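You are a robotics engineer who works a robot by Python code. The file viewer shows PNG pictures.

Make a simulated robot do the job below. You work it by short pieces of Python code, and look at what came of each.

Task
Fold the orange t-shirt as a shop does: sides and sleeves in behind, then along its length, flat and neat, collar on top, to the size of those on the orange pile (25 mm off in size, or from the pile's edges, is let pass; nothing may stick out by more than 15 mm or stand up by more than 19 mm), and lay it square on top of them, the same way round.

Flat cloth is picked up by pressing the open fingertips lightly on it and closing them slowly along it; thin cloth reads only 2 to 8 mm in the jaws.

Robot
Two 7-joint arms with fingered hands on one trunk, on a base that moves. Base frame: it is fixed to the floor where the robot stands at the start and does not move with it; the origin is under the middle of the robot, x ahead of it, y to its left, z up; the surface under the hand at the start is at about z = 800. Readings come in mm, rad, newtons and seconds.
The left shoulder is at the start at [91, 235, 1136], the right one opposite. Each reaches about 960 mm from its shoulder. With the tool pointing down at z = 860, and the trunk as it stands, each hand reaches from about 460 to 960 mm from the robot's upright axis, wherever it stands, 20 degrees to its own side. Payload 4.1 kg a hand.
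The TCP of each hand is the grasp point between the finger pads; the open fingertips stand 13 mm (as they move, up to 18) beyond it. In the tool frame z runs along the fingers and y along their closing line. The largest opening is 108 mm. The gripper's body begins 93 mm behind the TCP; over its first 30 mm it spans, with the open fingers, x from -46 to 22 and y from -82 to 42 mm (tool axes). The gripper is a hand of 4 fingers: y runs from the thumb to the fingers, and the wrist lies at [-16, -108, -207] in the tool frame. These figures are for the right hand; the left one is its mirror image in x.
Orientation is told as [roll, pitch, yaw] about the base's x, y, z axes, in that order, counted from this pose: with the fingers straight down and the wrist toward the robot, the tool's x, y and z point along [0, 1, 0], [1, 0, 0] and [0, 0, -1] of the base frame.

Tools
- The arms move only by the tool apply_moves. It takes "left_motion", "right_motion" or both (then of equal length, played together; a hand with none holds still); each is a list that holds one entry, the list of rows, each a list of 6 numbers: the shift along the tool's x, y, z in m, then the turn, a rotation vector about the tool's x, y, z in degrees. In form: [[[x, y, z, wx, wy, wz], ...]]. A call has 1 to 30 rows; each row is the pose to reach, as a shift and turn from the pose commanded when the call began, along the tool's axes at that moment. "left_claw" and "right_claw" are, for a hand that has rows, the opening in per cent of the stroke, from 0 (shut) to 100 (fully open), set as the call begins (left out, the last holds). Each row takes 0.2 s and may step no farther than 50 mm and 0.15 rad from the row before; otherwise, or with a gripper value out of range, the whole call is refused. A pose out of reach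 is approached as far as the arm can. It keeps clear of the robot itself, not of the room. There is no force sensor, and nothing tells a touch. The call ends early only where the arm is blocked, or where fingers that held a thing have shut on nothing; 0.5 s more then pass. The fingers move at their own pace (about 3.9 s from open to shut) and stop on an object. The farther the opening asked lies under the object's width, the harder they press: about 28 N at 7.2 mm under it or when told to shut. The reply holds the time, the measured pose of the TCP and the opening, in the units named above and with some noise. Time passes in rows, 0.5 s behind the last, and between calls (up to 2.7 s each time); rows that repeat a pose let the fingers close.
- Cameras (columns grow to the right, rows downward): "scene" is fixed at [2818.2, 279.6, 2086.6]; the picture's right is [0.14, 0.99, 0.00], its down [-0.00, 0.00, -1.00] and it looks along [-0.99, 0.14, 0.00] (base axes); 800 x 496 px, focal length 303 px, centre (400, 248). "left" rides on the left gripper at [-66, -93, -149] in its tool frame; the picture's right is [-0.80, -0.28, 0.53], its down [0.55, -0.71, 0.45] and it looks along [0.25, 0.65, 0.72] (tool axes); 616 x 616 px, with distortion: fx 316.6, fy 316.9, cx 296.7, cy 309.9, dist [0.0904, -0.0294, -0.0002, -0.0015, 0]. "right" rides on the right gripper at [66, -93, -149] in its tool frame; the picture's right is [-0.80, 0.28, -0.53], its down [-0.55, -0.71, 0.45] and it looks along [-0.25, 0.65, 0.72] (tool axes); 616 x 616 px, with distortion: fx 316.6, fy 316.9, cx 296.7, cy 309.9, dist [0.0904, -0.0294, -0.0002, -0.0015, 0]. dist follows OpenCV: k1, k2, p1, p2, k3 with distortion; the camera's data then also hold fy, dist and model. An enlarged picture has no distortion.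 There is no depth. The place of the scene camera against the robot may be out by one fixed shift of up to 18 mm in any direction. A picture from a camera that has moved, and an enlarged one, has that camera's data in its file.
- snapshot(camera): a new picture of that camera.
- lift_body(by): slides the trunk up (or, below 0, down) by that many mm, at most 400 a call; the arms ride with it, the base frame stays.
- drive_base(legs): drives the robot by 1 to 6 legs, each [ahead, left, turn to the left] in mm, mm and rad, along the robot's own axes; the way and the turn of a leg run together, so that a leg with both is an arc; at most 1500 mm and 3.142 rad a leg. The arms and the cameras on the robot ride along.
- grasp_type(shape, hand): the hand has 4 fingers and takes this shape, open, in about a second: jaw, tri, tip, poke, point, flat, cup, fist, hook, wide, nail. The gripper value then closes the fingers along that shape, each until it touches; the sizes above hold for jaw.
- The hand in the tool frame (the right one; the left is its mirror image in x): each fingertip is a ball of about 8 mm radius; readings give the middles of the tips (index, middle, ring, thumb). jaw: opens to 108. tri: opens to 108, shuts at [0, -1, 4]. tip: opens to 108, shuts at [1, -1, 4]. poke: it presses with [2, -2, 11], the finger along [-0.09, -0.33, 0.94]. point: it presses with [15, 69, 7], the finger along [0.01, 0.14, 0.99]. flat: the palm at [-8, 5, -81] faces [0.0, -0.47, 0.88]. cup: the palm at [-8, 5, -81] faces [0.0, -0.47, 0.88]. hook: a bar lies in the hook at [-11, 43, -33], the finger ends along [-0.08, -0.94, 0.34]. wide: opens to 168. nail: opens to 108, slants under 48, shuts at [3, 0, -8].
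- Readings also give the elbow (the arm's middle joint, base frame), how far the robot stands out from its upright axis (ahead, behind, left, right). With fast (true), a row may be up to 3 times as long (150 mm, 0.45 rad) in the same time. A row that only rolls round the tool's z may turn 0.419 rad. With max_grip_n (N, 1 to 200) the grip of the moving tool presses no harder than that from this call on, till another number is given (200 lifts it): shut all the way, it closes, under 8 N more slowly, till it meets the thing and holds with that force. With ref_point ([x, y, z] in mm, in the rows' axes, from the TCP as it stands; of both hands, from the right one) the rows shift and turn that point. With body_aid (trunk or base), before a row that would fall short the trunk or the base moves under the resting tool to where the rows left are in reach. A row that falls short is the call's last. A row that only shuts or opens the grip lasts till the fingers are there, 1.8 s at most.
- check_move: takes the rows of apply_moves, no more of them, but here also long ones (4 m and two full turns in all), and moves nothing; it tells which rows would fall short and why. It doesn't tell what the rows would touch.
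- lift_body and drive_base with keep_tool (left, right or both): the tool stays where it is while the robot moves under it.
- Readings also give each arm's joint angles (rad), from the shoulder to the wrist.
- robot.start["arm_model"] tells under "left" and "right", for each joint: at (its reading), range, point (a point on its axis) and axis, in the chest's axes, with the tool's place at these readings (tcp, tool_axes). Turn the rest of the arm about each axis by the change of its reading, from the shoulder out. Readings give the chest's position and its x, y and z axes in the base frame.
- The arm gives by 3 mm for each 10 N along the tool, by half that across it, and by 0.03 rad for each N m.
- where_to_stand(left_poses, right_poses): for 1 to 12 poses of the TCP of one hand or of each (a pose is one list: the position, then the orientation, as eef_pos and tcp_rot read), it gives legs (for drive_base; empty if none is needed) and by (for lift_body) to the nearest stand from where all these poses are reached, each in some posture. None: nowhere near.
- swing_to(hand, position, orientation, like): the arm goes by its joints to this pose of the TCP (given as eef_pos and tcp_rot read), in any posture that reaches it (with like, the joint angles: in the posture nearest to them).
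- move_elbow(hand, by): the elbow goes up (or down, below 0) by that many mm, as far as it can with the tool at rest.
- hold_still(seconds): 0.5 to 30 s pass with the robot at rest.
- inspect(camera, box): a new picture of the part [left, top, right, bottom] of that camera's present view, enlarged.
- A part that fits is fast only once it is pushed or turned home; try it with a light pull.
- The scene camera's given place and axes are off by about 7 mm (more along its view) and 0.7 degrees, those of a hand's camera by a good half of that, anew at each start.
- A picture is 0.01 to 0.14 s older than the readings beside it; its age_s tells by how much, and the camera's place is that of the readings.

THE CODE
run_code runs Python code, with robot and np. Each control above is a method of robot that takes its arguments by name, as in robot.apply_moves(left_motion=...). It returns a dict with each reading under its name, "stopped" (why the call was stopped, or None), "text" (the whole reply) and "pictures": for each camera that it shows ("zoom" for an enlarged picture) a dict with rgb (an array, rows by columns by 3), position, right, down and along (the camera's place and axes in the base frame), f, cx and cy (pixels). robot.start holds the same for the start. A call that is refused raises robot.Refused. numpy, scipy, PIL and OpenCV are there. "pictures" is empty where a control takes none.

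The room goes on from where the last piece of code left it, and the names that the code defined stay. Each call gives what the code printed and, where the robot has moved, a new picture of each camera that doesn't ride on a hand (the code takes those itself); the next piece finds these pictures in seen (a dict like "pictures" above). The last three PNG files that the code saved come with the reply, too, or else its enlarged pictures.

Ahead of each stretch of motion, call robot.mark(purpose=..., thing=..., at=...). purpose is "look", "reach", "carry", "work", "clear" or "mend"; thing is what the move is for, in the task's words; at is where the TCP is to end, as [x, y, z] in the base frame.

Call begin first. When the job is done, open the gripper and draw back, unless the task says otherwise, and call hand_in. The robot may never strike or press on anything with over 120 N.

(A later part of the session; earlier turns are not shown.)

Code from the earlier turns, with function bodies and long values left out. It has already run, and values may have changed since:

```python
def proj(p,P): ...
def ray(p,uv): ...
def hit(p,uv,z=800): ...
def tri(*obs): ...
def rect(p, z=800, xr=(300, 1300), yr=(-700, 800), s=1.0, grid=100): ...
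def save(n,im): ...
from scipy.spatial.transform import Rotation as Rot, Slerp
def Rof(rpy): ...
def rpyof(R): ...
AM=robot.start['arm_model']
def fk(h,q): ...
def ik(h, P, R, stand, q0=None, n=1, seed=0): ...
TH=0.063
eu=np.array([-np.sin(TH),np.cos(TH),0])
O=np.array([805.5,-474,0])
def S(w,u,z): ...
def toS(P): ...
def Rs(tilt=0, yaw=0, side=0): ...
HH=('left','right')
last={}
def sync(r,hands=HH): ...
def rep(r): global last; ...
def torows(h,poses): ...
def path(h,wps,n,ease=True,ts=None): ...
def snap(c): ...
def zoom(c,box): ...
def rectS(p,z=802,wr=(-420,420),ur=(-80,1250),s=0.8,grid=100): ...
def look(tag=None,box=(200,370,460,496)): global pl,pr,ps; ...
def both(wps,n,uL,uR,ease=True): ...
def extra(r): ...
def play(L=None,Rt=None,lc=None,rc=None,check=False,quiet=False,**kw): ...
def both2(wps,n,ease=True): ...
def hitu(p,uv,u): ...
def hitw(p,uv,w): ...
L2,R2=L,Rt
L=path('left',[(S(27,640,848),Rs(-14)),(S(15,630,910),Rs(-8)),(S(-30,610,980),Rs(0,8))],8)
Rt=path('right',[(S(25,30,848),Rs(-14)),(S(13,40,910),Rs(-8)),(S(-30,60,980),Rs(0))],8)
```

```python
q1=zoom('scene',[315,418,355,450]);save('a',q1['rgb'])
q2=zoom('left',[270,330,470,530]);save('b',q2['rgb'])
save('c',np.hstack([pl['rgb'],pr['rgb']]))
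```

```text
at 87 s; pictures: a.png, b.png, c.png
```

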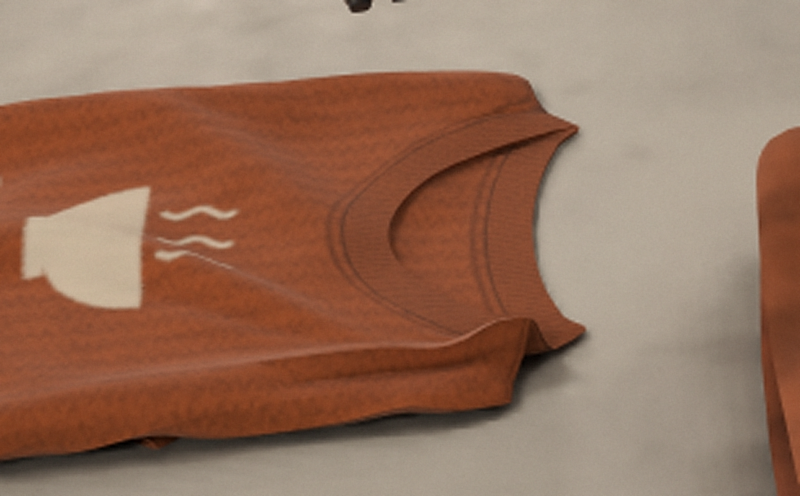

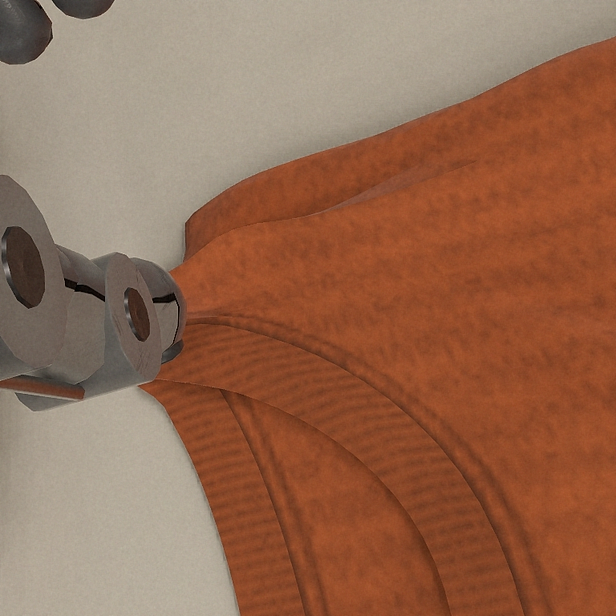

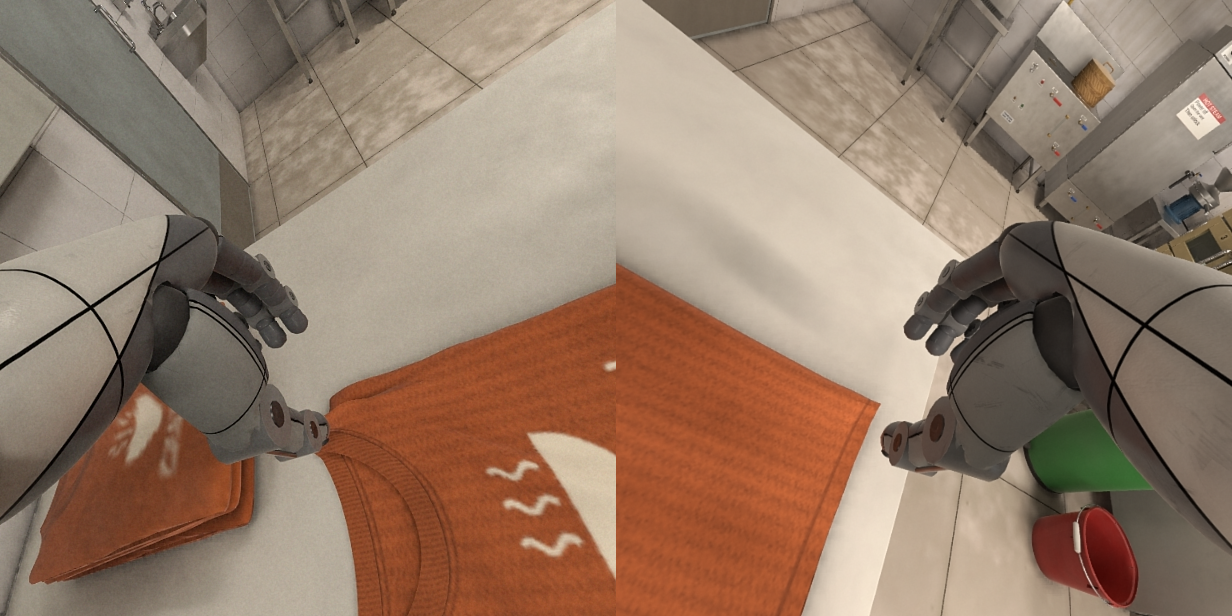

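```python
robot.mark(purpose='work',thing='orange t-shirt, pat the far fold flat',at=[float(v) for v in S(20,45,817)])
L=path('left',[(S(-24,646,870),Rs(-5)),(S(-20,648,830),Rs(-8)),(S(-2,648,822),Rs(-6)),(S(22,648,816),Rs(-3))],14)
Rt=path('right',[(S(-22,48,870),Rs(-5)),(S(-16,45,830),Rs(-6)),(S(0,45,822),Rs(-4)),(S(19,45,816),Rs(-3))],14)
play(L,Rt,check=True)
r=play(L,Rt,lc=6,rc=6)
L=path('left',[(S(24,645,835),Rs(-3)),(S(12,590,865),Rs(-3))],4)
Rt=path('right',[(S(21,48,835),Rs(-3)),(S(10,100,865),Rs(-3))],4)
r=play(L,Rt)
look()
save('c',zoom('scene',[230,405,355,483])['rgb'])
save('d',rectS(ps,z=812,wr=(-370,150),ur=(-80,780),s=1.3,grid=50))
save('a',np.hstack([pl['rgb'],pr['rgb']]))
```

```text
every row is in reach
left fingertips at the last pose, as now bent (base frame): [[821.0, 167.0, 811.0], [819.0, 186.0, 811.0], [819.0, 203.0, 815.0], [752.0, 175.0, 815.0]]
right fingertips at the last pose, as now bent (base frame): [[854.0, -417.0, 811.0], [855.0, -436.0, 810.0], [857.0, -453.0, 814.0], [788.0, -433.0, 815.0]]
t 90.7 stopped None base [22.3, -240.7, 0.065] chest z 1122.1
left S [ 21.4 647.2 818.2] err [-0.6 -0.8  2.2] rot [-0.004, 0.056, 0.061] w 7.1 elbow [390.0, 237.0, 1202.0]
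   tips [[-9.3, 8.3, 3.0], [9.4, 8.8, 2.5], [27.1, 12.1, 0.0], [-0.1, -11.8, 2.9]] q [1.592, 1.016, -2.112, 1.429, 1.283, -0.44, 1.075]
right S [ 18.9  45.1 817.4] err [-0.1  0.1  1.4] rot [0.0, 0.051, 0.064] w 5.8 elbow [455.0, -650.0, 1050.0]
   tips [[8.5, 10.0, 5.0], [-10.2, 9.4, 3.9], [-27.2, 10.9, 0.8], [0.1, -12.0, 2.0]] q [1.105, 0.808, -0.927, 1.145, -2.145, 1.08, -2.587]
t 92.1 stopped None base [22.3, -240.7, 0.065] chest z 1122.2
left S [ 10.9 589.3 865.6] err [-1.  -0.8  0.6] rot [-0.002, 0.056, 0.061] w 7.8 elbow [388.0, 228.0, 1238.0]
   tips [[-7.6, 10.5, 4.1], [9.8, 11.1, 3.6], [27.1, 12.1, 0.0], [-0.1, -11.8, 2.9]] q [1.703, 1.021, -2.105, 1.576, 1.218, -0.552, 1.218]
right S [  9.9 100.1 865.5] err [-0.1  0.1  0.5] rot [0.0, 0.051, 0.063] w 5.4 elbow [470.0, -630.0, 1070.0]
   tips [[8.3, 10.5, 3.3], [-8.7, 10.7, 5.3], [-27.2, 10.9, 0.8], [0.1, -12.0, 2.0]] q [1.183, 0.771, -0.915, 1.232, -2.178, 1.213, -2.477]
at 92 s; pictures: scene, c.png, d.png, a.png
```

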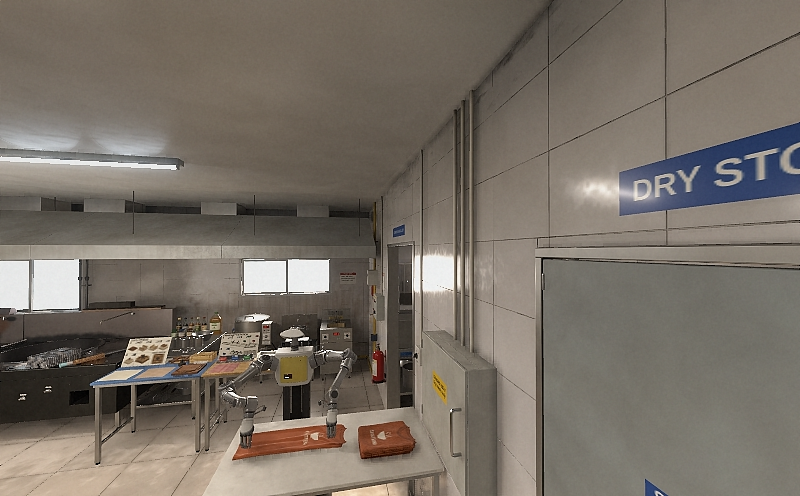

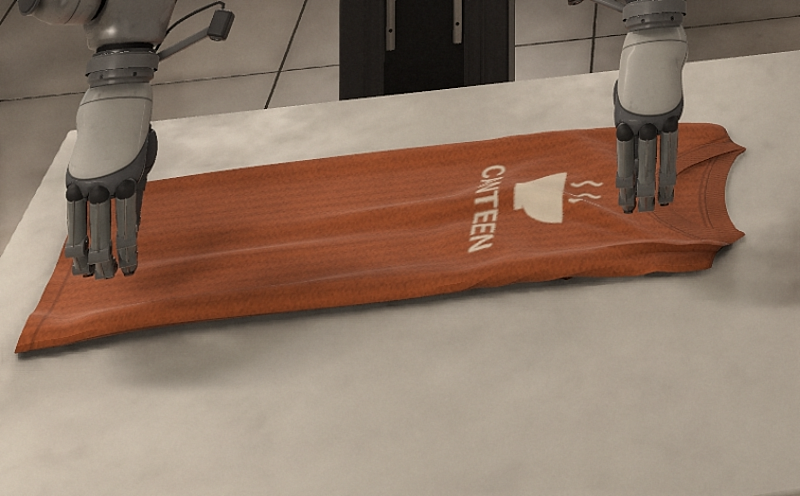

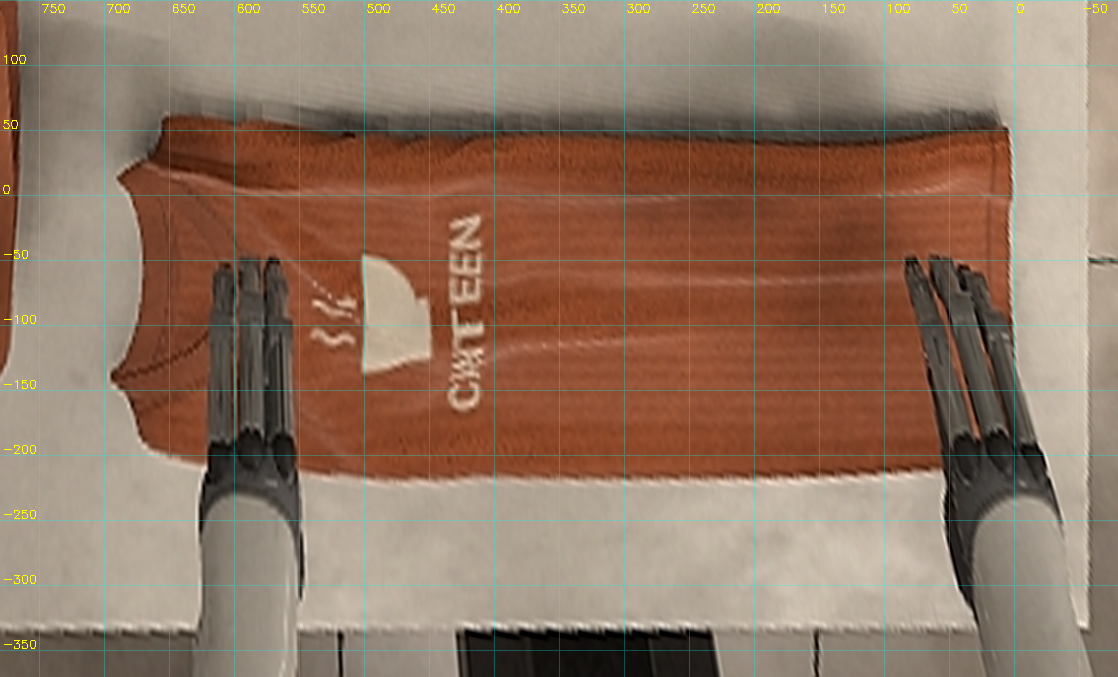

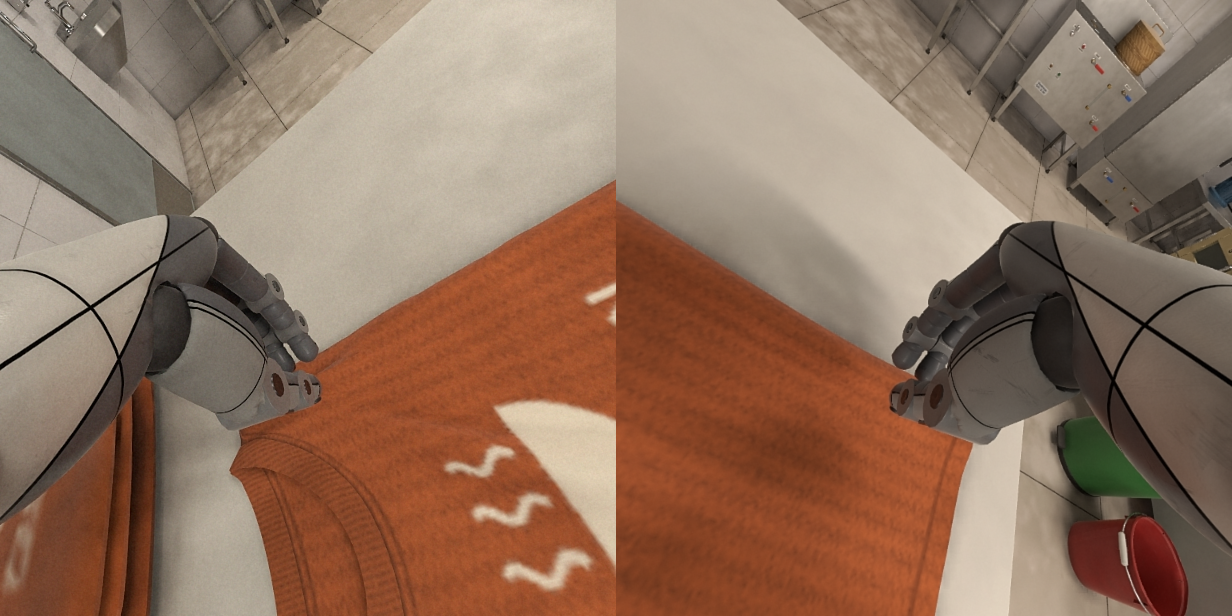

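```python
for uv in [(330,350),(400,303),(500,247),(610,183)]: print('L',toS(hit(pl,uv,815)))
for uv in [(280,370),(200,322),(100,262),(3,203)]: print('R',toS(hit(pr,uv,815)))
robot.mark(purpose='work',thing='orange t-shirt, pat the far fold flat',at=[float(v) for v in S(27,105,817)])
L=path('left',[(S(35,600,848),Rs(0)),(S(37,602,816),Rs(0))],5)
Rt=path('right',[(S(24,100,848),Rs(0)),(S(26,100,816),Rs(0))],5)
r=play(L,Rt)
save('a',zoom('scene',[230,405,355,483])['rgb'])
L=path('left',[(S(37,598,838),Rs(0)),(S(30,520,858),Rs(0))],5)
Rt=path('right',[(S(26,104,838),Rs(0)),(S(26,180,858),Rs(0))],5)
r=play(L,Rt)
pl=snap('left');pr=snap('right');ps=zoom('scene',[230,405,355,483])
save('c',ps['rgb'])
save('d',rectS(ps,z=812,wr=(-370,150),ur=(-80,780),s=1.3,grid=50))
```

```text
L [ 40.4 578.4 815. ]
L [ 42.7 517.8 815. ]
L [ 39.2 449.9 815. ]
L [ 37.3 389.2 815. ]
R [ 32.6  91.5 815. ]
R [ 31.7 159.2 815. ]
R [ 31.5 228.6 815. ]
R [ 32.  283.6 815. ]
t 93.6 stopped None base [22.3, -240.7, 0.065] chest z 1122.3
left S [ 36.  601.1 818.3] err [-0.9 -0.9  2.3] rot [-0.003, 0.003, 0.061] w 7.8 elbow [402.0, 224.0, 1195.0]
   tips [[-7.6, 10.5, 4.1], [9.8, 11.1, 3.6], [27.1, 12.1, 0.0], [-1.0, -11.5, 2.4]] q [1.58, 0.965, -2.089, 1.443, 1.079, -0.457, 1.295]
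right S [ 25.6  99.8 817.4] err [-0.4 -0.2  1.4] rot [0.0, 0.002, 0.063] w 5.4 elbow [468.0, -621.0, 1045.0]
   tips [[8.3, 10.5, 3.3], [-8.7, 10.7, 5.3], [-27.2, 10.9, 0.8], [0.1, -12.0, 2.0]] q [1.133, 0.73, -0.941, 1.171, -2.251, 1.089, -2.466]
t 95.7 stopped None base [22.3, -240.7, 0.065] chest z 1121.6
left S [ 30.1 519.9 857.9] err [ 0.1 -0.1 -0.1] rot [-0.003, 0.003, 0.061] w 7.8 elbow [415.0, 197.0, 1221.0]
   tips [[-7.6, 10.5, 4.1], [9.8, 11.1, 3.6], [27.1, 12.1, 0.0], [0.0, -12.1, 3.3]] q [1.674, 0.909, -2.058, 1.55, 1.063, -0.599, 1.412]
right S [ 26.1 179.8 858.2] err [ 0.1 -0.2  0.2] rot [-0.002, 0.002, 0.063] w 5.4 elbow [491.0, -570.0, 1068.0]
   tips [[8.3, 10.5, 3.3], [-8.7, 10.7, 5.3], [-27.2, 10.9, 0.8], [0.1, -12.0, 2.0]] q [1.248, 0.62, -0.965, 1.157, -2.278, 1.197, -2.368]
at 96 s; pictures: scene, a.png, c.png, d.png
```

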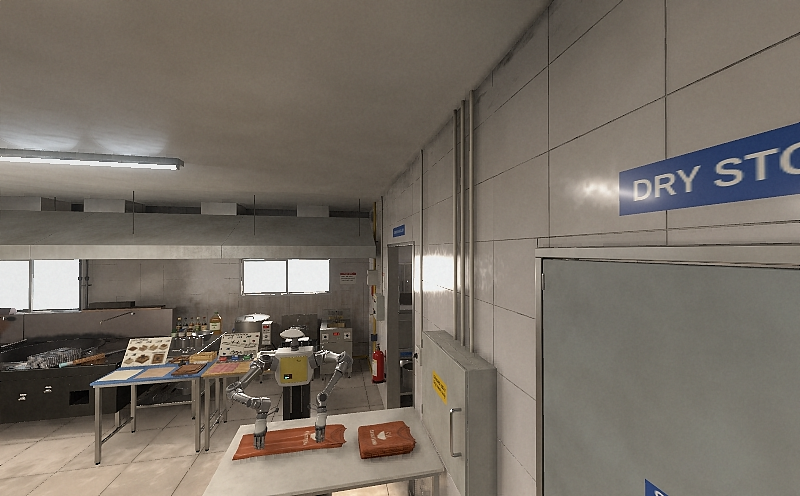

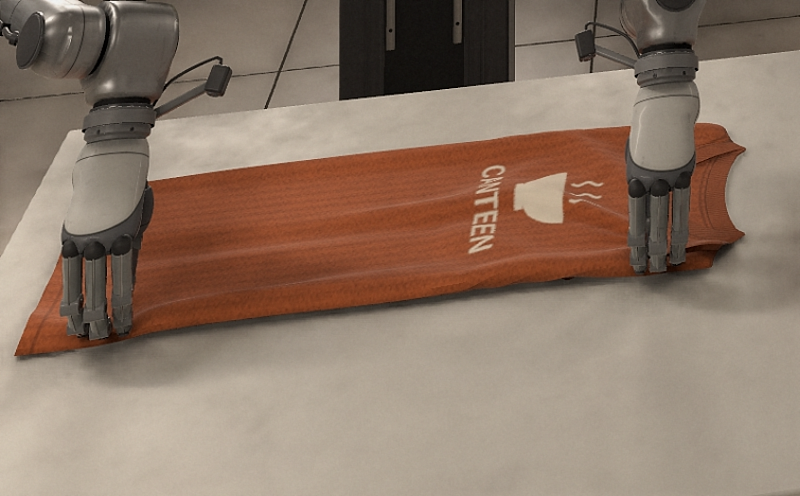

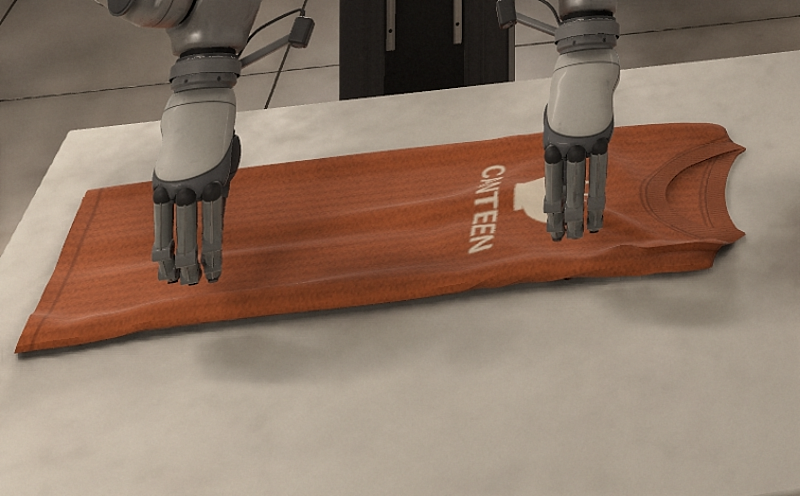

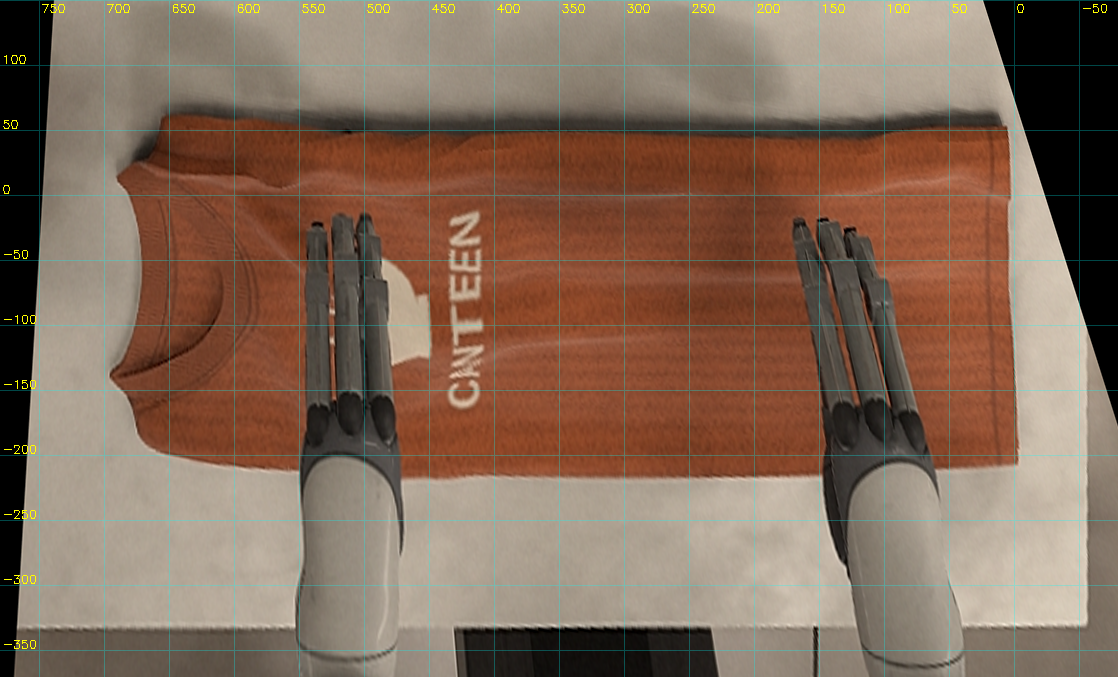

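```python
def stand(w,u,hd,z=1121):
    b=S(w,u,0);return (b[0],b[1],TH+np.radians(hd),z)
def marg(h,q):
    lo,hi=np.array(AM[h]['range']).T;return round(float(np.min(np.minimum(q-lo,hi-q))),2)
ql0=last['left_joint angles'];qr0=last['right_joint angles']
for st_ in [(-767,282,0),(-700,100,30),(-650,0,45),(-600,0,45),(-600,-50,55)]:
    st=stand(*st_);print(st_)
    for h,w,q0 in (('left',-185,ql0),('right',10,qr0)):
        sol=ik(h,S(w,336,818),Rs(0,90),st,q0,n=8)
        print('  ',h,'cont',sol[0][0],sol[0][1],toS(sol[0][2]))
        for s in sol[1:]:
            if s[0]<1 and marg(h,s[1])>0.12: print('        ',s[1],toS(s[2]))
```

```text
(-767, 282, 0)
   left cont 0.0 [ 2.12  0.13 -2.34  1.68  2.16 -1.13  2.95] [-348.4  377.7 1296. ]
   right cont 13.4 [ 1.62  0.01 -2.52  0.17 -2.81 -1.18 -1.42] [-313.4  171.1 1100. ]
(-700, 100, 30)
   left cont 0.0 [ 1.85  0.21 -1.9   1.75  1.55 -1.51  2.9 ] [-374.8  451.5 1220. ]
   right cont 96.5 [ 1.72  0.85 -2.16  1.5  -1.57  0.13 -2.95] [-132.2  -22.7 1231. ]
         [ 1.69  0.79 -2.35  1.32  0.19  0.4   1.6 ] [-130.3   -7.8 1213. ]
         [ 1.82 -0.1   2.44  1.07 -1.24 -1.27 -1.8 ] [-270.5  247.5 1174. ]
         [ 0.87  0.52 -0.33  1.07 -1.97  1.34  2.36] [-172.5  -26.2  943. ]
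         [ 0.83  0.39 -0.08  1.09 -2.2   1.48  2.29] [-193.7    3.2  916. ]
(-650, 0, 45)
   left cont 0.0 [ 1.81  0.18 -1.86  1.74  1.38 -1.51  2.72] [-422.8  421.5 1204. ]
         [ 1.47  0.18 -1.35  1.36 -2.19  1.87 -0.95] [-440.   450.6 1091. ]
   right cont 60.0 [ 1.59  1.06 -1.98  1.54 -1.57  0.29 -2.95] [ -45.9  -53.2 1208. ]
         [ 1.74  0.97 -2.42  1.6   0.46  0.14  1.43] [ -58.   -21.4 1242. ]
         [ 0.93  0.95 -0.86  1.3  -1.61  0.94  2.72] [ -51.6  -94.9 1025. ]
         [ 0.67  0.47  0.03  1.33 -2.27  1.51  2.5 ] [-136.4  -26.5  884. ]
(-600, 0, 45)
   left cont 0.0 [ 1.83  0.26 -1.89  1.94  1.36 -1.51  2.85] [-388.5  441.3 1220. ]
         [ 1.9   0.23 -1.95  1.94  1.4  -1.42  2.86] [-382.5  424.9 1241. ]
   right cont 36.6 [ 1.57  1.06 -1.92  1.6  -1.57  0.34 -2.95] [   5.1  -54.4 1203. ]
         [ 1.68  1.02 -2.26  1.59 -0.43  0.15  2.26] [  -1.9  -38.  1227. ]
         [ 0.62  0.47 -0.03  1.5  -2.27  1.52  2.64] [-97.1 -39.  868. ]
(-600, -50, 55)
   left cont 0.0 [ 1.8   0.16 -1.85  1.77  1.28 -1.49  2.64] [-443.3  398.7 1198. ]
         [ 1.48  0.15 -1.35  1.4  -2.24  1.83 -1.06] [-463.8  422.  1090. ]
   right cont 30.6 [ 1.49  1.21 -1.87  1.6  -1.57  0.37 -2.95] [  19.9  -58.4 1197. ]
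         [ 1.69  1.16 -2.31  1.83  0.67 -0.12  1.2 ] [   8.1  -38.6 1238. ]
         [ 0.54  0.53  0.1   1.52 -2.31  1.54  2.66] [-89.2 -40.5 863. ]
at 96 s; pictures: none, as the robot has not moved
```

```python
def segd(a,b,c,d):
    t=np.linspace(0,1,15)[:,None];A=a+(b-a)*t;B=c+(d-c)*t
    return np.linalg.norm(A[:,None]-B[None],axis=-1).min()
def armpts(h,q,st):
    Rb=Rot.from_euler('z',st[2]).as_matrix();o=np.array([st[0],st[1],st[3]])+Rb@np.array([4,0,0])
    p,R,pts=fk(h,q);return [pts[1]@Rb.T+o,pts[3]@Rb.T+o,pts[5]@Rb.T+o,p@Rb.T+o]
def trial(st_,seq,ql,qr,ry=-90,show=True):
    st=stand(*st_);res=[]
    for (wl,wr,u,z,t) in seq:
        a=ik('left',S(wl,u,z),Rs(t,90),st,ql);c=ik('right',S(wr,u,z),Rs(-t if ry<0 else t,ry),st,qr);ql=a[1];qr=c[1]
        A=armpts('left',ql,st);B=armpts('right',qr,st)
        d=min(segd(A[i],A[i+1],B[j],B[j+1]) for i in range(3) for j in range(3))
        if show: print('  ',(u,z,t),'L',a[0],ql,toS(a[2]).round(),'| R',c[0],qr,toS(c[2]).round(),'d',round(d))
    return ql,qr
seq1=[(-180,8,336,818,0),(-180,8,500,1000,10),(-180,8,660,1200,20)]
seq2=[(-30,158,1140,1230,25),(-30,158,1140,1165,25),(-30,158,970,1020,25),(-30,158,797,885,28)]
for st_ in [(-620,250,20),(-620,200,35),(-600,150,45),(-620,300,30)]:
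    print(st_);trial(st_,seq1,[1.8,0.5,-1.9,1.9,1.3,-1.2,2.4],[1.5,0.8,-1.5,1.4,-2,1.2,-0.8])
for st_ in [(-520,700,30),(-500,650,40),(-500,750,25)]:
    print(st_);trial(st_,seq2,[1.8,0.5,-1.9,1.9,1.3,-1.2,2.4],[1.5,0.8,-1.5,1.4,-2,1.2,-0.8])
```

```text
(-620, 250, 20)
   (336, 818, 0) L 0.0 [ 2.5  -0.22 -2.2   1.88  2.32 -0.87  2.95] [-333.  304. 1330.] | R 0.0 [ 1.5   0.52 -1.59  1.15 -1.64  1.89 -0.33] [ -78.  137. 1130.] d 142
   (500, 1000, 10) L 0.0 [ 2.72  0.15 -2.38  2.14  2.25 -0.99  2.69] [-402.  388. 1457.] | R 0.0 [ 1.85  0.24 -1.64  0.63 -1.35  1.96 -0.56] [-139.  265. 1231.] d 97
   (660, 1200, 20) L 0.0 [ 2.82  0.63 -2.52  2.09  1.94 -1.4   2.36] [-494.  540. 1519.] | R 82.5 [ 2.15  0.01 -2.52  0.12 -0.32  1.94 -0.78] [-223.  338. 1287.] d 57
(-620, 200, 35)
   (336, 818, 0) L 26.6 [ 1.57  0.02 -1.54  1.76  1.38 -1.96  2.95] [-310.  543. 1104.] | R 0.0 [ 1.46  0.78 -1.65  1.3  -1.53  1.84 -0.19] [ -35.  136. 1145.] d 166
   (500, 1000, 10) L 0.0 [ 1.95  0.44 -1.57  2.03  1.61 -1.96  2.85] [-377.  630. 1293.] | R 0.0 [ 1.78  0.53 -1.65  0.83 -1.32  1.96 -0.38] [ -90.  249. 1239.] d 137
   (660, 1200, 20) L 0.0 [ 2.22  0.76 -1.71  1.89  1.51 -1.96  2.3 ] [-489.  662. 1401.] | R 66.6 [ 2.09  0.2  -2.52  0.17 -0.41  1.96 -0.72] [-194.  342. 1297.] d 66
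(-600, 150, 45)
   (336, 818, 0) L 0.6 [ 1.58 -0.02 -1.56  1.83  1.3  -1.96  2.95] [-347.  527. 1104.] | R 0.0 [ 1.42  0.92 -1.65  1.39 -1.48  1.83 -0.07] [   3.  136. 1148.] d 181
   (500, 1000, 10) L 0.0 [ 1.91  0.38 -1.54  1.98  1.46 -1.96  2.69] [-417.  606. 1274.] | R 0.0 [ 1.75  0.68 -1.66  0.93 -1.28  1.96 -0.26] [ -52.  242. 1241.] d 165
   (660, 1200, 20) L 0.0 [ 2.11  0.66 -1.58  1.77  1.34 -1.95  2.14] [-509.  631. 1366.] | R 59.8 [ 2.07  0.32 -2.52  0.22 -0.44  1.96 -0.64] [-170.  337. 1305.] d 83
(-620, 300, 30)
   (336, 818, 0) L 48.4 [ 1.64 -0.17 -1.53  1.52  1.5  -1.96  2.95] [-275.  538. 1109.] | R 0.0 [ 1.45  0.9  -1.67  1.48 -1.58  1.81 -0.2 ] [ -41.  142. 1157.] d 151
   (500, 1000, 10) L 0.0 [ 2.27  0.28 -1.76  1.99  1.92 -1.67  2.95] [-351.  596. 1377.] | R 0.0 [ 1.74  0.69 -1.56  1.14 -1.38  1.96 -0.31] [ -67.  245. 1243.] d 146
   (660, 1200, 20) L 0.0 [ 2.45  0.66 -1.85  1.96  1.8  -1.88  2.48] [-465.  679. 1457.] | R 25.6 [ 2.17  0.25 -2.52  0.34 -0.41  1.96 -0.78] [-191.  390. 1332.] d 53
(-520, 700, 30)
   (1140, 1230, 25) L 0.0 [ 2.38  0.68 -1.95  1.77  1.58 -1.87  2.26] [-351. 1098. 1438.] | R 87.8 [ 2.09  0.2  -2.52  0.11 -0.36  1.9  -0.79] [ -86.  807. 1296.] d 49
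   (1140, 1165, 25) L 0.0 [ 2.31  0.66 -1.97  1.86  1.56 -1.83  2.4 ] [-333. 1108. 1417.] | R 69.6 [ 2.02  0.17 -2.52  0.11 -0.37  1.86 -0.78] [ -78.  815. 1267.] d 50
   (970, 1020, 25) L 0.0 [ 2.23  0.24 -1.88  1.85  1.76 -1.85  2.82] [-236.  996. 1355.] | R 0.0 [ 2.11  0.51 -2.48  0.96 -0.53  1.41 -0.7 ] [ -33.  708. 1337.] d 156
   (797, 885, 28) L 0.0 [ 2.13 -0.31 -1.87  1.41  1.86 -1.91  2.95] [-198.  832. 1225.] | R 0.0 [ 2.02  0.88 -2.52  1.5  -0.84  0.97 -0.61] [  13.  569. 1327.] d 186
(-500, 650, 40)
   (1140, 1230, 25) L 0.0 [ 2.35  0.58 -1.91  1.66  1.5  -1.77  2.15] [-371. 1054. 1426.] | R 77.5 [ 2.06  0.3  -2.52  0.1  -0.41  1.94 -0.74] [ -58.  806. 1297.] d 63
   (1140, 1165, 25) L 0.0 [ 2.28  0.56 -1.94  1.75  1.46 -1.74  2.28] [-356. 1066. 1406.] | R 58.9 [ 1.98  0.27 -2.52  0.1  -0.41  1.9  -0.72] [ -51.  815. 1267.] d 65
   (970, 1020, 25) L 0.0 [ 2.23  0.19 -1.86  1.83  1.64 -1.81  2.73] [-263.  974. 1350.] | R 0.0 [ 2.12  0.66 -2.48  1.08 -0.59  1.39 -0.57] [   3.  692. 1350.] d 184
   (797, 885, 28) L 0.0 [ 2.14 -0.33 -1.82  1.48  1.74 -1.9   2.92] [-208.  826. 1225.] | R 0.0 [ 2.03  1.05 -2.52  1.61 -0.94  0.98 -0.44] [  56.  552. 1329.] d 189
(-500, 750, 25)
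   (1140, 1230, 25) L 0.0 [ 2.46  0.72 -1.97  1.91  1.72 -1.91  2.39] [-328. 1132. 1460.] | R 65.6 [ 2.13  0.15 -2.52  0.11 -0.34  1.95 -0.82] [ -75.  833. 1302.] d 42
   (1140, 1165, 25) L 0.0 [ 2.39  0.7  -2.    2.    1.7  -1.86  2.54] [-304. 1137. 1441.] | R 46.8 [ 2.05  0.11 -2.52  0.11 -0.35  1.91 -0.81] [ -68.  842. 1271.] d 45
   (970, 1020, 25) L 0.0 [ 2.3   0.23 -1.89  1.92  1.91 -1.82  2.94] [-204. 1003. 1375.] | R 0.0 [ 2.18  0.52 -2.47  1.12 -0.54  1.34 -0.69] [ -30.  714. 1362.] d 163
   (797, 885, 28) L 7.9 [ 2.27 -0.35 -1.92  1.41  2.08 -1.81  2.95] [-189.  822. 1249.] | R 0.0 [ 2.05  0.87 -2.52  1.58 -0.87  0.93 -0.62] [  15.  577. 1336.] d 177
at 96 s; pictures: none, as the robot has not moved
```

```python
def camof(h,P,rpy):
    R=Rof(rpy);ref={'left':p0left,'right':p0right}[h]
    P0=np.array(robot.start[h+'_eef_pos']);Rr=Rof(robot.start[h+'_tcp_rot']);M=R@Rr.T
    c=dict(ref);c['position']=P+M@(np.array(ref['position'])-P0)
    for k in('right','down','along'):c[k]=M@np.array(ref[k])
    return c
cl=camof('left',S(-295.9,641.5,1050.1),[0,0.243,0.066]);cr=camof('right',S(-299,27.9,1050.3),[0.002,0.239,0.061])
B=toS([22.3,-240.7,0])
for zz in (50,150,250,350):
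    print(zz,[(toS(hit(c,uv,zz))-B).round()[:2] for c,uv in ((cl,(570,433)),(cr,(62,455)),(cl,(560,520)),(cr,(72,530)),(cl,(608,600)),(cr,(40,612)))])
# fast kinematics
def mk(h):
    m=AM[h];P=np.array(m['point']);A=np.array(m['axis']);A=A/np.linalg.norm(A,axis=1)[:,None]
    K=np.array([[[0,-a[2],a[1]],[a[2],0,-a[0]],[-a[1],a[0],0]] for a in A]);return P,A,K,K@K,np.array(m['at']),np.array(m['tcp']),np.array(m['tool_axes']).T,np.array(m['range'])
MK={h:mk(h) for h in HH}
def fkb(h,Q):
    P,A,K,K2,at,tcp,T,_=MK[h];n=len(Q);R=np.tile(np.eye(3),(n,1,1));t=np.zeros((n,3));ps_=[];ax=[]
    for i in range(7):
        ps_.append(R@P[i]+t);ax.append(R@A[i]);d=(Q[:,i]-at[i])[:,None,None]
        Ri=np.eye(3)+np.sin(d)*K[i]+(1-np.cos(d))*K2[i]
        t=t+np.einsum('nij,nj->ni',R,P[i]-Ri@P[i]);R=R@Ri
    return R@tcp+t,R@T,np.stack(ps_,1),np.stack(ax,1)
def ikb(h,P,R,st,Q,it=40,cen=0.0):
    Rb=Rot.from_euler('z',st[2]).as_matrix();o=np.array([st[0],st[1],st[3]])+Rb@np.array([4,0,0])
    Pc=Rb.T@(P-o);Rc=Rb.T@R;lo,hi=MK[h][7].T;Q=Q.copy()
    for k in range(it):
        p,r,pts,ax=fkb(h,Q)
        e=np.c_[(Pc-p)/300,Rot.from_matrix(Rc@r.transpose(0,2,1)).as_rotvec()]
        J=np.concatenate([np.cross(ax,p[:,None]-pts)/300,ax],2).transpose(0,2,1)
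        Ji=J.transpose(0,2,1)@np.linalg.inv(J@J.transpose(0,2,1)+1e-3*np.eye(6))
        dq=np.einsum('nij,nj->ni',Ji,e)
        if cen and k<it-6:
            g=np.exp(-(Q-lo)/0.15)-np.exp(-(hi-Q)/0.15);dq+=cen*np.einsum('nij,nj->ni',np.eye(7)-Ji@J,g)
        dq*=np.minimum(1,0.5/np.maximum(np.abs(dq).max(1),1e-9))[:,None];Q=np.clip(Q+dq,lo+0.03,hi-0.03)
    p,r,pts,ax=fkb(h,Q);err=np.linalg.norm(Pc-p,axis=1)+300*Rot.from_matrix(Rc@r.transpose(0,2,1)).magnitude()
    return Q,err,np.minimum(Q-lo,hi-Q).min(1),np.concatenate([pts,p[:,None]],1)@Rb.T+o
rng=np.random.default_rng(0)
def best(h,w,seq,yaw,st_,N=40):
    lo,hi=MK[h][7].T;Q=rng.uniform(lo,hi,(N,7));Q[:,2]=rng.uniform(-2.3,0.5,N);Q[:,5]=-np.abs(Q[:,5])*np.where(np.arange(N)%2,1,-1)
    st=stand(*st_);sc=np.full(N,9.);hist=[]
    for i,(u,z,t) in enumerate(seq):
        Q,err,m,pts=ikb(h,S(w,u,z),Rs(t if yaw>0 else -t,yaw),st,Q,it=45 if i==0 else 22,cen=0.3)
        eu_=(pts[:,3]-O)@eu
        m=np.where(err>3,-err/100,m);m=np.where((eu_>1130)|(pts[:,3,2]<930),np.minimum(m,-0.01),m)
        sc=np.minimum(sc,m);hist.append((Q.copy(),pts.copy()))
    k=np.argmax(sc);return sc[k],[(q[k].round(2),toS(p[k,3]).round()) for q,p in hist]
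import time;t0=time.time()
sq2=[(1140,1230,20),(1140,1165,20),(970,1020,22),(797,885,25)]
for st_ in [(-520,600,45,1121),(-520,600,45,1350),(-520,500,60,1121),(-520,500,60,1350),(-520,750,25,1350),(-520,900,0,1350)]:
    print(st_,[(h,y,round(best(h,w,sq2,y,st_)[0],2)) for h,w in(('left',-30),('right',158)) for y in (90,-90)])
print(time.time()-t0)
```

```text
50 [array([268., 112.]), array([ 260., -121.]), array([112., 262.]), array([ 124., -255.]), array([-50., 278.]), array([ -35., -299.])]
150 [array([281., 128.]), array([ 273., -127.]), array([138., 265.]), array([ 149., -249.]), array([-10., 280.]), array([   3., -289.])]
250 [array([294., 143.]), array([ 286., -133.]), array([165., 268.]), array([ 173., -243.]), array([ 30., 281.]), array([  41., -280.])]
350 [array([306., 159.]), array([ 299., -139.]), array([191., 270.]), array([ 198., -238.]), array([ 70., 282.]), array([  80., -270.])]
(-520, 600, 45, 1121) [('left', 90, np.float64(0.07)), ('left', -90, np.float64(-0.61)), ('right', 90, np.float64(0.52)), ('right', -90, np.float64(-1.63))]
(-520, 600, 45, 1350) [('left', 90, np.float64(-1.42)), ('left', -90, np.float64(0.33)), ('right', 90, np.float64(0.88)), ('right', -90, np.float64(-0.86))]
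(-520, 500, 60, 1121) [('left', 90, np.float64(0.03)), ('left', -90, np.float64(-3.79)), ('right', 90, np.float64(0.48)), ('right', -90, np.float64(-1.85))]
(-520, 500, 60, 1350) [('left', 90, np.float64(-2.3)), ('left', -90, np.float64(-1.12)), ('right', 90, np.float64(0.92)), ('right', -90, np.float64(-1.12))]
(-520, 750, 25, 1350) [('left', 90, np.float64(-1.49)), ('left', -90, np.float64(-0.01)), ('right', 90, np.float64(0.88)), ('right', -90, np.float64(-0.48))]
(-520, 900, 0, 1350) [('left', 90, np.float64(-1.45)), ('left', -90, np.float64(-0.01)), ('right', 90, np.float64(0.66)), ('right', -90, np.float64(-0.46))]
1.9775078296661377
at 96 s; pictures: none, as the robot has not moved
```

```python
import itertools
def search(seq,wl,wr,ws,us,hs,zs,top=6):
    out=[]
    for st_ in itertools.product(ws,us,hs,zs):
        r_=best('right',wr,seq,90,st_,N=16)[0]
        if r_<0.2: continue
        for y in (90,-90):
            out.append((round(min(best('left',wl,seq,y,st_,N=20)[0],r_),2),round(r_,2),y,st_))
    for y in (90,-90):
        o=sorted([x for x in out if x[2]==y],reverse=True)[:top]
        for x in o: print(float(x[0]),float(x[1]),x[2:])
t0=time.time()
search(sq2,-30,158,(-500,-600),(500,620,740),(30,45,60),(1000,1150,1300,1420))
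print(time.time()-t0)
sq1=[(336,818,0),(500,1000,10),(660,1200,20)]
search(sq1,-180,8,(-600,-700),(-50,100,250),(30,45,60),(1000,1150,1300,1420))
print(time.time()-t0)
```

```text
0.19 0.39 (90, (-500, 620, 45, 1000))
0.16 0.55 (90, (-500, 500, 45, 1300))
0.14 0.48 (90, (-500, 740, 30, 1000))
0.1 0.73 (90, (-500, 620, 30, 1300))
0.06 0.47 (90, (-500, 620, 30, 1150))
0.05 0.33 (90, (-500, 500, 45, 1420))
0.35 0.68 (-90, (-500, 620, 45, 1300))
0.22 0.92 (-90, (-500, 620, 45, 1420))
-0.01 0.83 (-90, (-500, 740, 30, 1420))
-0.01 0.8 (-90, (-600, 740, 30, 1300))
-0.01 0.77 (-90, (-600, 740, 30, 1420))
-0.01 0.75 (-90, (-500, 740, 45, 1420))
12.356943607330322
0.42 0.73 (90, (-600, 100, 30, 1300))
0.41 0.47 (90, (-600, -50, 60, 1150))
0.4 0.59 (90, (-600, 100, 30, 1420))
0.38 0.38 (90, (-600, 100, 45, 1000))
0.37 0.63 (90, (-600, 100, 30, 1150))
0.32 0.86 (90, (-600, -50, 60, 1300))
0.64 0.64 (-90, (-600, 250, 30, 1300))
0.59 0.59 (-90, (-600, 100, 30, 1420))
0.58 0.8 (-90, (-600, 250, 30, 1420))
0.56 0.73 (-90, (-600, 100, 30, 1300))
0.52 0.73 (-90, (-600, 100, 45, 1300))
0.51 0.97 (-90, (-700, 250, 30, 1300))
19.772886514663696
at 96 s; pictures: none, as the robot has not moved
```

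```python
def follow(h,w,seq,yaw,sts,q0):
    Q=np.array([q0],float);out=[]
    for (u,z,t),st_,ww in zip(seq,sts,w):
        Q,err,m,pts=ikb(h,S(ww,u,z),Rs(t if yaw>0 else -t,yaw),stand(*st_),Q,it=60,cen=0.15);out.append((Q[0].round(2),round(float(err[0])),round(float(m[0]),2),pts[0]))
    return out
def showplan(A,B):
    seq=sq1+sq2;sts=[A]*3+[B]*4
    l=follow('left',[-180]*3+[-30]*4,seq,-90,sts,[1.2,0.9,-1.2,1.6,1.5,-1.0,-1.0])
    r=follow('right',[8]*3+[158]*4,seq,90,sts,[1.0,0.9,-0.9,1.4,1.3,-1.0,-0.4])
    for s_,a,b in zip(seq,l,r):
        A_=a[3][[1,3,5,7]];B_=b[3][[1,3,5,7]]
        d=min(segd(A_[i],A_[i+1],B_[j],B_[j+1]) for i in range(3) for j in range(3))
        print(s_,'L',a[:3],toS(a[3][3]).round(),toS(a[3][5]).round(),'\n        R',b[:3],toS(b[3][3]).round(),'d',round(d))
showplan((-620,180,40,1320),(-490,640,40,1320))
print()
showplan((-620,180,45,1320),(-480,620,45,1320))
```

```text
(336, 818, 0) L (array([ 1.03,  0.18, -1.43,  1.47,  1.56, -0.97, -0.97]), 0, 0.58) [-443.  616. 1129.] [-164.  444. 1025.] 
        R (array([ 0.47,  0.99, -0.93,  1.76,  1.09, -0.66, -0.14]), 0, 0.75) [ -96.  -75. 1134.] d 188
(500, 1000, 10) L (array([ 1.31,  0.53, -1.29,  1.71,  1.77, -1.22, -0.93]), 0, 0.79) [-471.  718. 1269.] [-164.  571. 1223.] 
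        R (array([ 0.77,  0.87, -0.83,  1.81,  1.1 , -0.84,  0.06]), 0, 0.71) [ -55.   24. 1167.] d 188
(660, 1200, 20) L (array([ 1.64,  0.74, -1.26,  1.51,  2.03, -1.52, -1.15]), 0, 0.48) [-504.  739. 1418.] [-164.  691. 1432.] 
        R (array([ 1.16,  0.66, -0.77,  1.54,  1.19, -0.92,  0.11]), 0, 0.98) [ -42.  168. 1249.] d 188
(1140, 1230, 20) L (array([ 1.74,  0.7 , -1.35,  1.33,  2.12, -1.55, -1.26]), 0, 0.45) [-357. 1179. 1448.] [ -14. 1171. 1462.] 
        R (array([ 1.26,  0.62, -0.77,  1.39,  1.28, -0.94,  0.02]), 0, 1.03) [  85.  654. 1277.] d 188
(1140, 1165, 20) L (array([ 1.68,  0.69, -1.42,  1.38,  2.08, -1.44, -1.28]), 0, 0.57) [-356. 1186. 1422.] [ -14. 1171. 1396.] 
        R (array([ 1.17,  0.6 , -0.8 ,  1.39,  1.23, -0.86,  0.  ]), 0, 1.0) [  79.  647. 1241.] d 188
(970, 1020, 22) L (array([ 1.61,  0.48, -1.6 ,  1.68,  1.84, -1.07, -0.86]), 0, 0.83) [-298. 1148. 1368.] [ -14.  993. 1252.] 
        R (array([ 0.71,  0.89, -0.77,  1.78,  1.18, -0.63, -0.05]), 0, 0.73) [  70.  465. 1160.] d 188
(797, 885, 25) L (array([ 1.52,  0.06, -1.77,  1.56,  1.56, -0.9 , -0.49]), 0, 0.46) [-222. 1028. 1282.] [ -14.  808. 1118.] 
        R (array([ 0.39,  1.14, -0.79,  1.8 ,  1.83, -0.31, -0.82]), 0, 0.72) [  30.  334. 1170.] d 188

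(336, 818, 0) L (array([ 1.07,  0.07, -1.44,  1.36,  1.61, -1.  , -1.04]), 0, 0.47) [-453.  596. 1132.] [-164.  444. 1025.] 
        R (array([ 0.37,  1.09, -0.89,  1.82,  1.06, -0.6 , -0.08]), 0, 0.7) [ -83.  -73. 1151.] d 188
(500, 1000, 10) L (array([ 1.36,  0.41, -1.31,  1.61,  1.79, -1.24, -0.98]), 0, 0.77) [-478.  701. 1271.] [-164.  571. 1223.] 
        R (array([ 0.68,  0.99, -0.79,  1.88,  1.09, -0.8 ,  0.12]), 0, 0.64) [ -42.   21. 1177.] d 188
(660, 1200, 20) L (array([ 1.69,  0.61, -1.28,  1.4 ,  2.04, -1.53, -1.21]), 0, 0.47) [-506.  719. 1420.] [-164.  691. 1432.] 
        R (array([ 1.09,  0.79, -0.74,  1.63,  1.18, -0.92,  0.17]), 0, 0.88) [ -27.  166. 1248.] d 188
(1140, 1230, 20) L (array([ 1.78,  0.58, -1.37,  1.19,  2.13, -1.58, -1.37]), 0, 0.43) [-356. 1143. 1449.] [ -14. 1171. 1462.] 
        R (array([ 1.21,  0.71, -0.76,  1.46,  1.24, -0.93,  0.1 ]), 0, 1.06) [ 105.  650. 1274.] d 188
(1140, 1165, 20) L (array([ 1.72,  0.58, -1.44,  1.25,  2.11, -1.46, -1.38]), 0, 0.54) [-355. 1151. 1423.] [ -14. 1171. 1396.] 
        R (array([ 1.12,  0.69, -0.79,  1.46,  1.18, -0.85,  0.08]), 0, 1.05) [ 100.  643. 1238.] d 188
(970, 1020, 22) L (array([ 1.65,  0.4 , -1.62,  1.61,  1.9 , -1.07, -0.96]), 0, 0.81) [-309. 1120. 1373.] [ -14.  993. 1252.] 
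        R (array([ 0.64,  0.97, -0.75,  1.84,  1.09, -0.59,  0.06]), 0, 0.67) [  91.  459. 1164.] d 188
(797, 885, 25) L (array([ 1.55,  0.  , -1.79,  1.52,  1.61, -0.89, -0.58]), 0, 0.4) [-236. 1010. 1286.] [ -14.  808. 1118.] 
        R (array([ 0.64,  1.33, -1.37,  1.87,  1.36,  0.17, -0.2 ]), 0, 0.64) [  92.  362. 1249.] d 188
at 96 s; pictures: none, as the robot has not moved
```

```python
robot.mark(purpose='reach',thing='orange t-shirt, middle of its length',at=[float(v) for v in S(-170,520,1040)])
L=path('left',[(S(0,520,920),Rs(0,-3)),(S(-170,540,1040),Rs(0,-15))],9)
Rt=path('right',[(S(0,160,920),Rs(0)),(S(-130,60,1040),Rs(0))],9)
play(L,Rt,check=True)
r=play(L,Rt,lc=48,rc=48)
pl=snap('left');pr=snap('right');ps=zoom('scene',[230,405,355,483])
save('a',np.hstack([pl['rgb'],pr['rgb']]))
save('b',rectS(pl,z=812,wr=(-320,150),ur=(-80,780),s=1.3,grid=50))
save('c',rectS(pr,z=812,wr=(-320,150),ur=(-80,780),s=1.3,grid=50))
```

```text
every row is in reach
left fingertips at the last pose, as now bent (base frame): [[610.0, 44.0, 1036.0], [614.0, 61.0, 1036.0], [618.0, 78.0, 1040.0], [589.0, 56.0, 1037.0]]
right fingertips at the last pose, as now bent (base frame): [[682.0, -413.0, 1036.0], [683.0, -431.0, 1035.0], [684.0, -449.0, 1039.0], [659.0, -423.0, 1037.0]]
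t 98.0 stopped None base [22.3, -240.7, 0.065] chest z 1120.4
left S [-170.9  539.  1040. ] err [-0.8 -1.   0. ] rot [0.002, -0.002, -0.197] w 49.3 elbow [235.0, 301.0, 1331.0]
   tips [[-7.8, 33.3, 4.8], [10.3, 34.4, 4.6], [27.0, 33.9, -0.4], [2.9, -33.3, 2.9]] q [2.131, 1.456, -2.093, 2.269, 1.267, -0.77, 1.108]
right S [-131.    59.5 1039.9] err [-1.  -0.6 -0.1] rot [0.0, 0.0, 0.063] w 51.0 elbow [410.0, -729.0, 1158.9]
   tips [[8.6, 33.9, 4.0], [-8.9, 34.0, 4.2], [-27.3, 34.7, 1.5], [-2.8, -34.7, 3.4]] q [1.272, 1.136, -0.775, 1.791, -1.965, 1.518, -2.281]
at 98 s; pictures: scene, a.png, b.png, c.png
```

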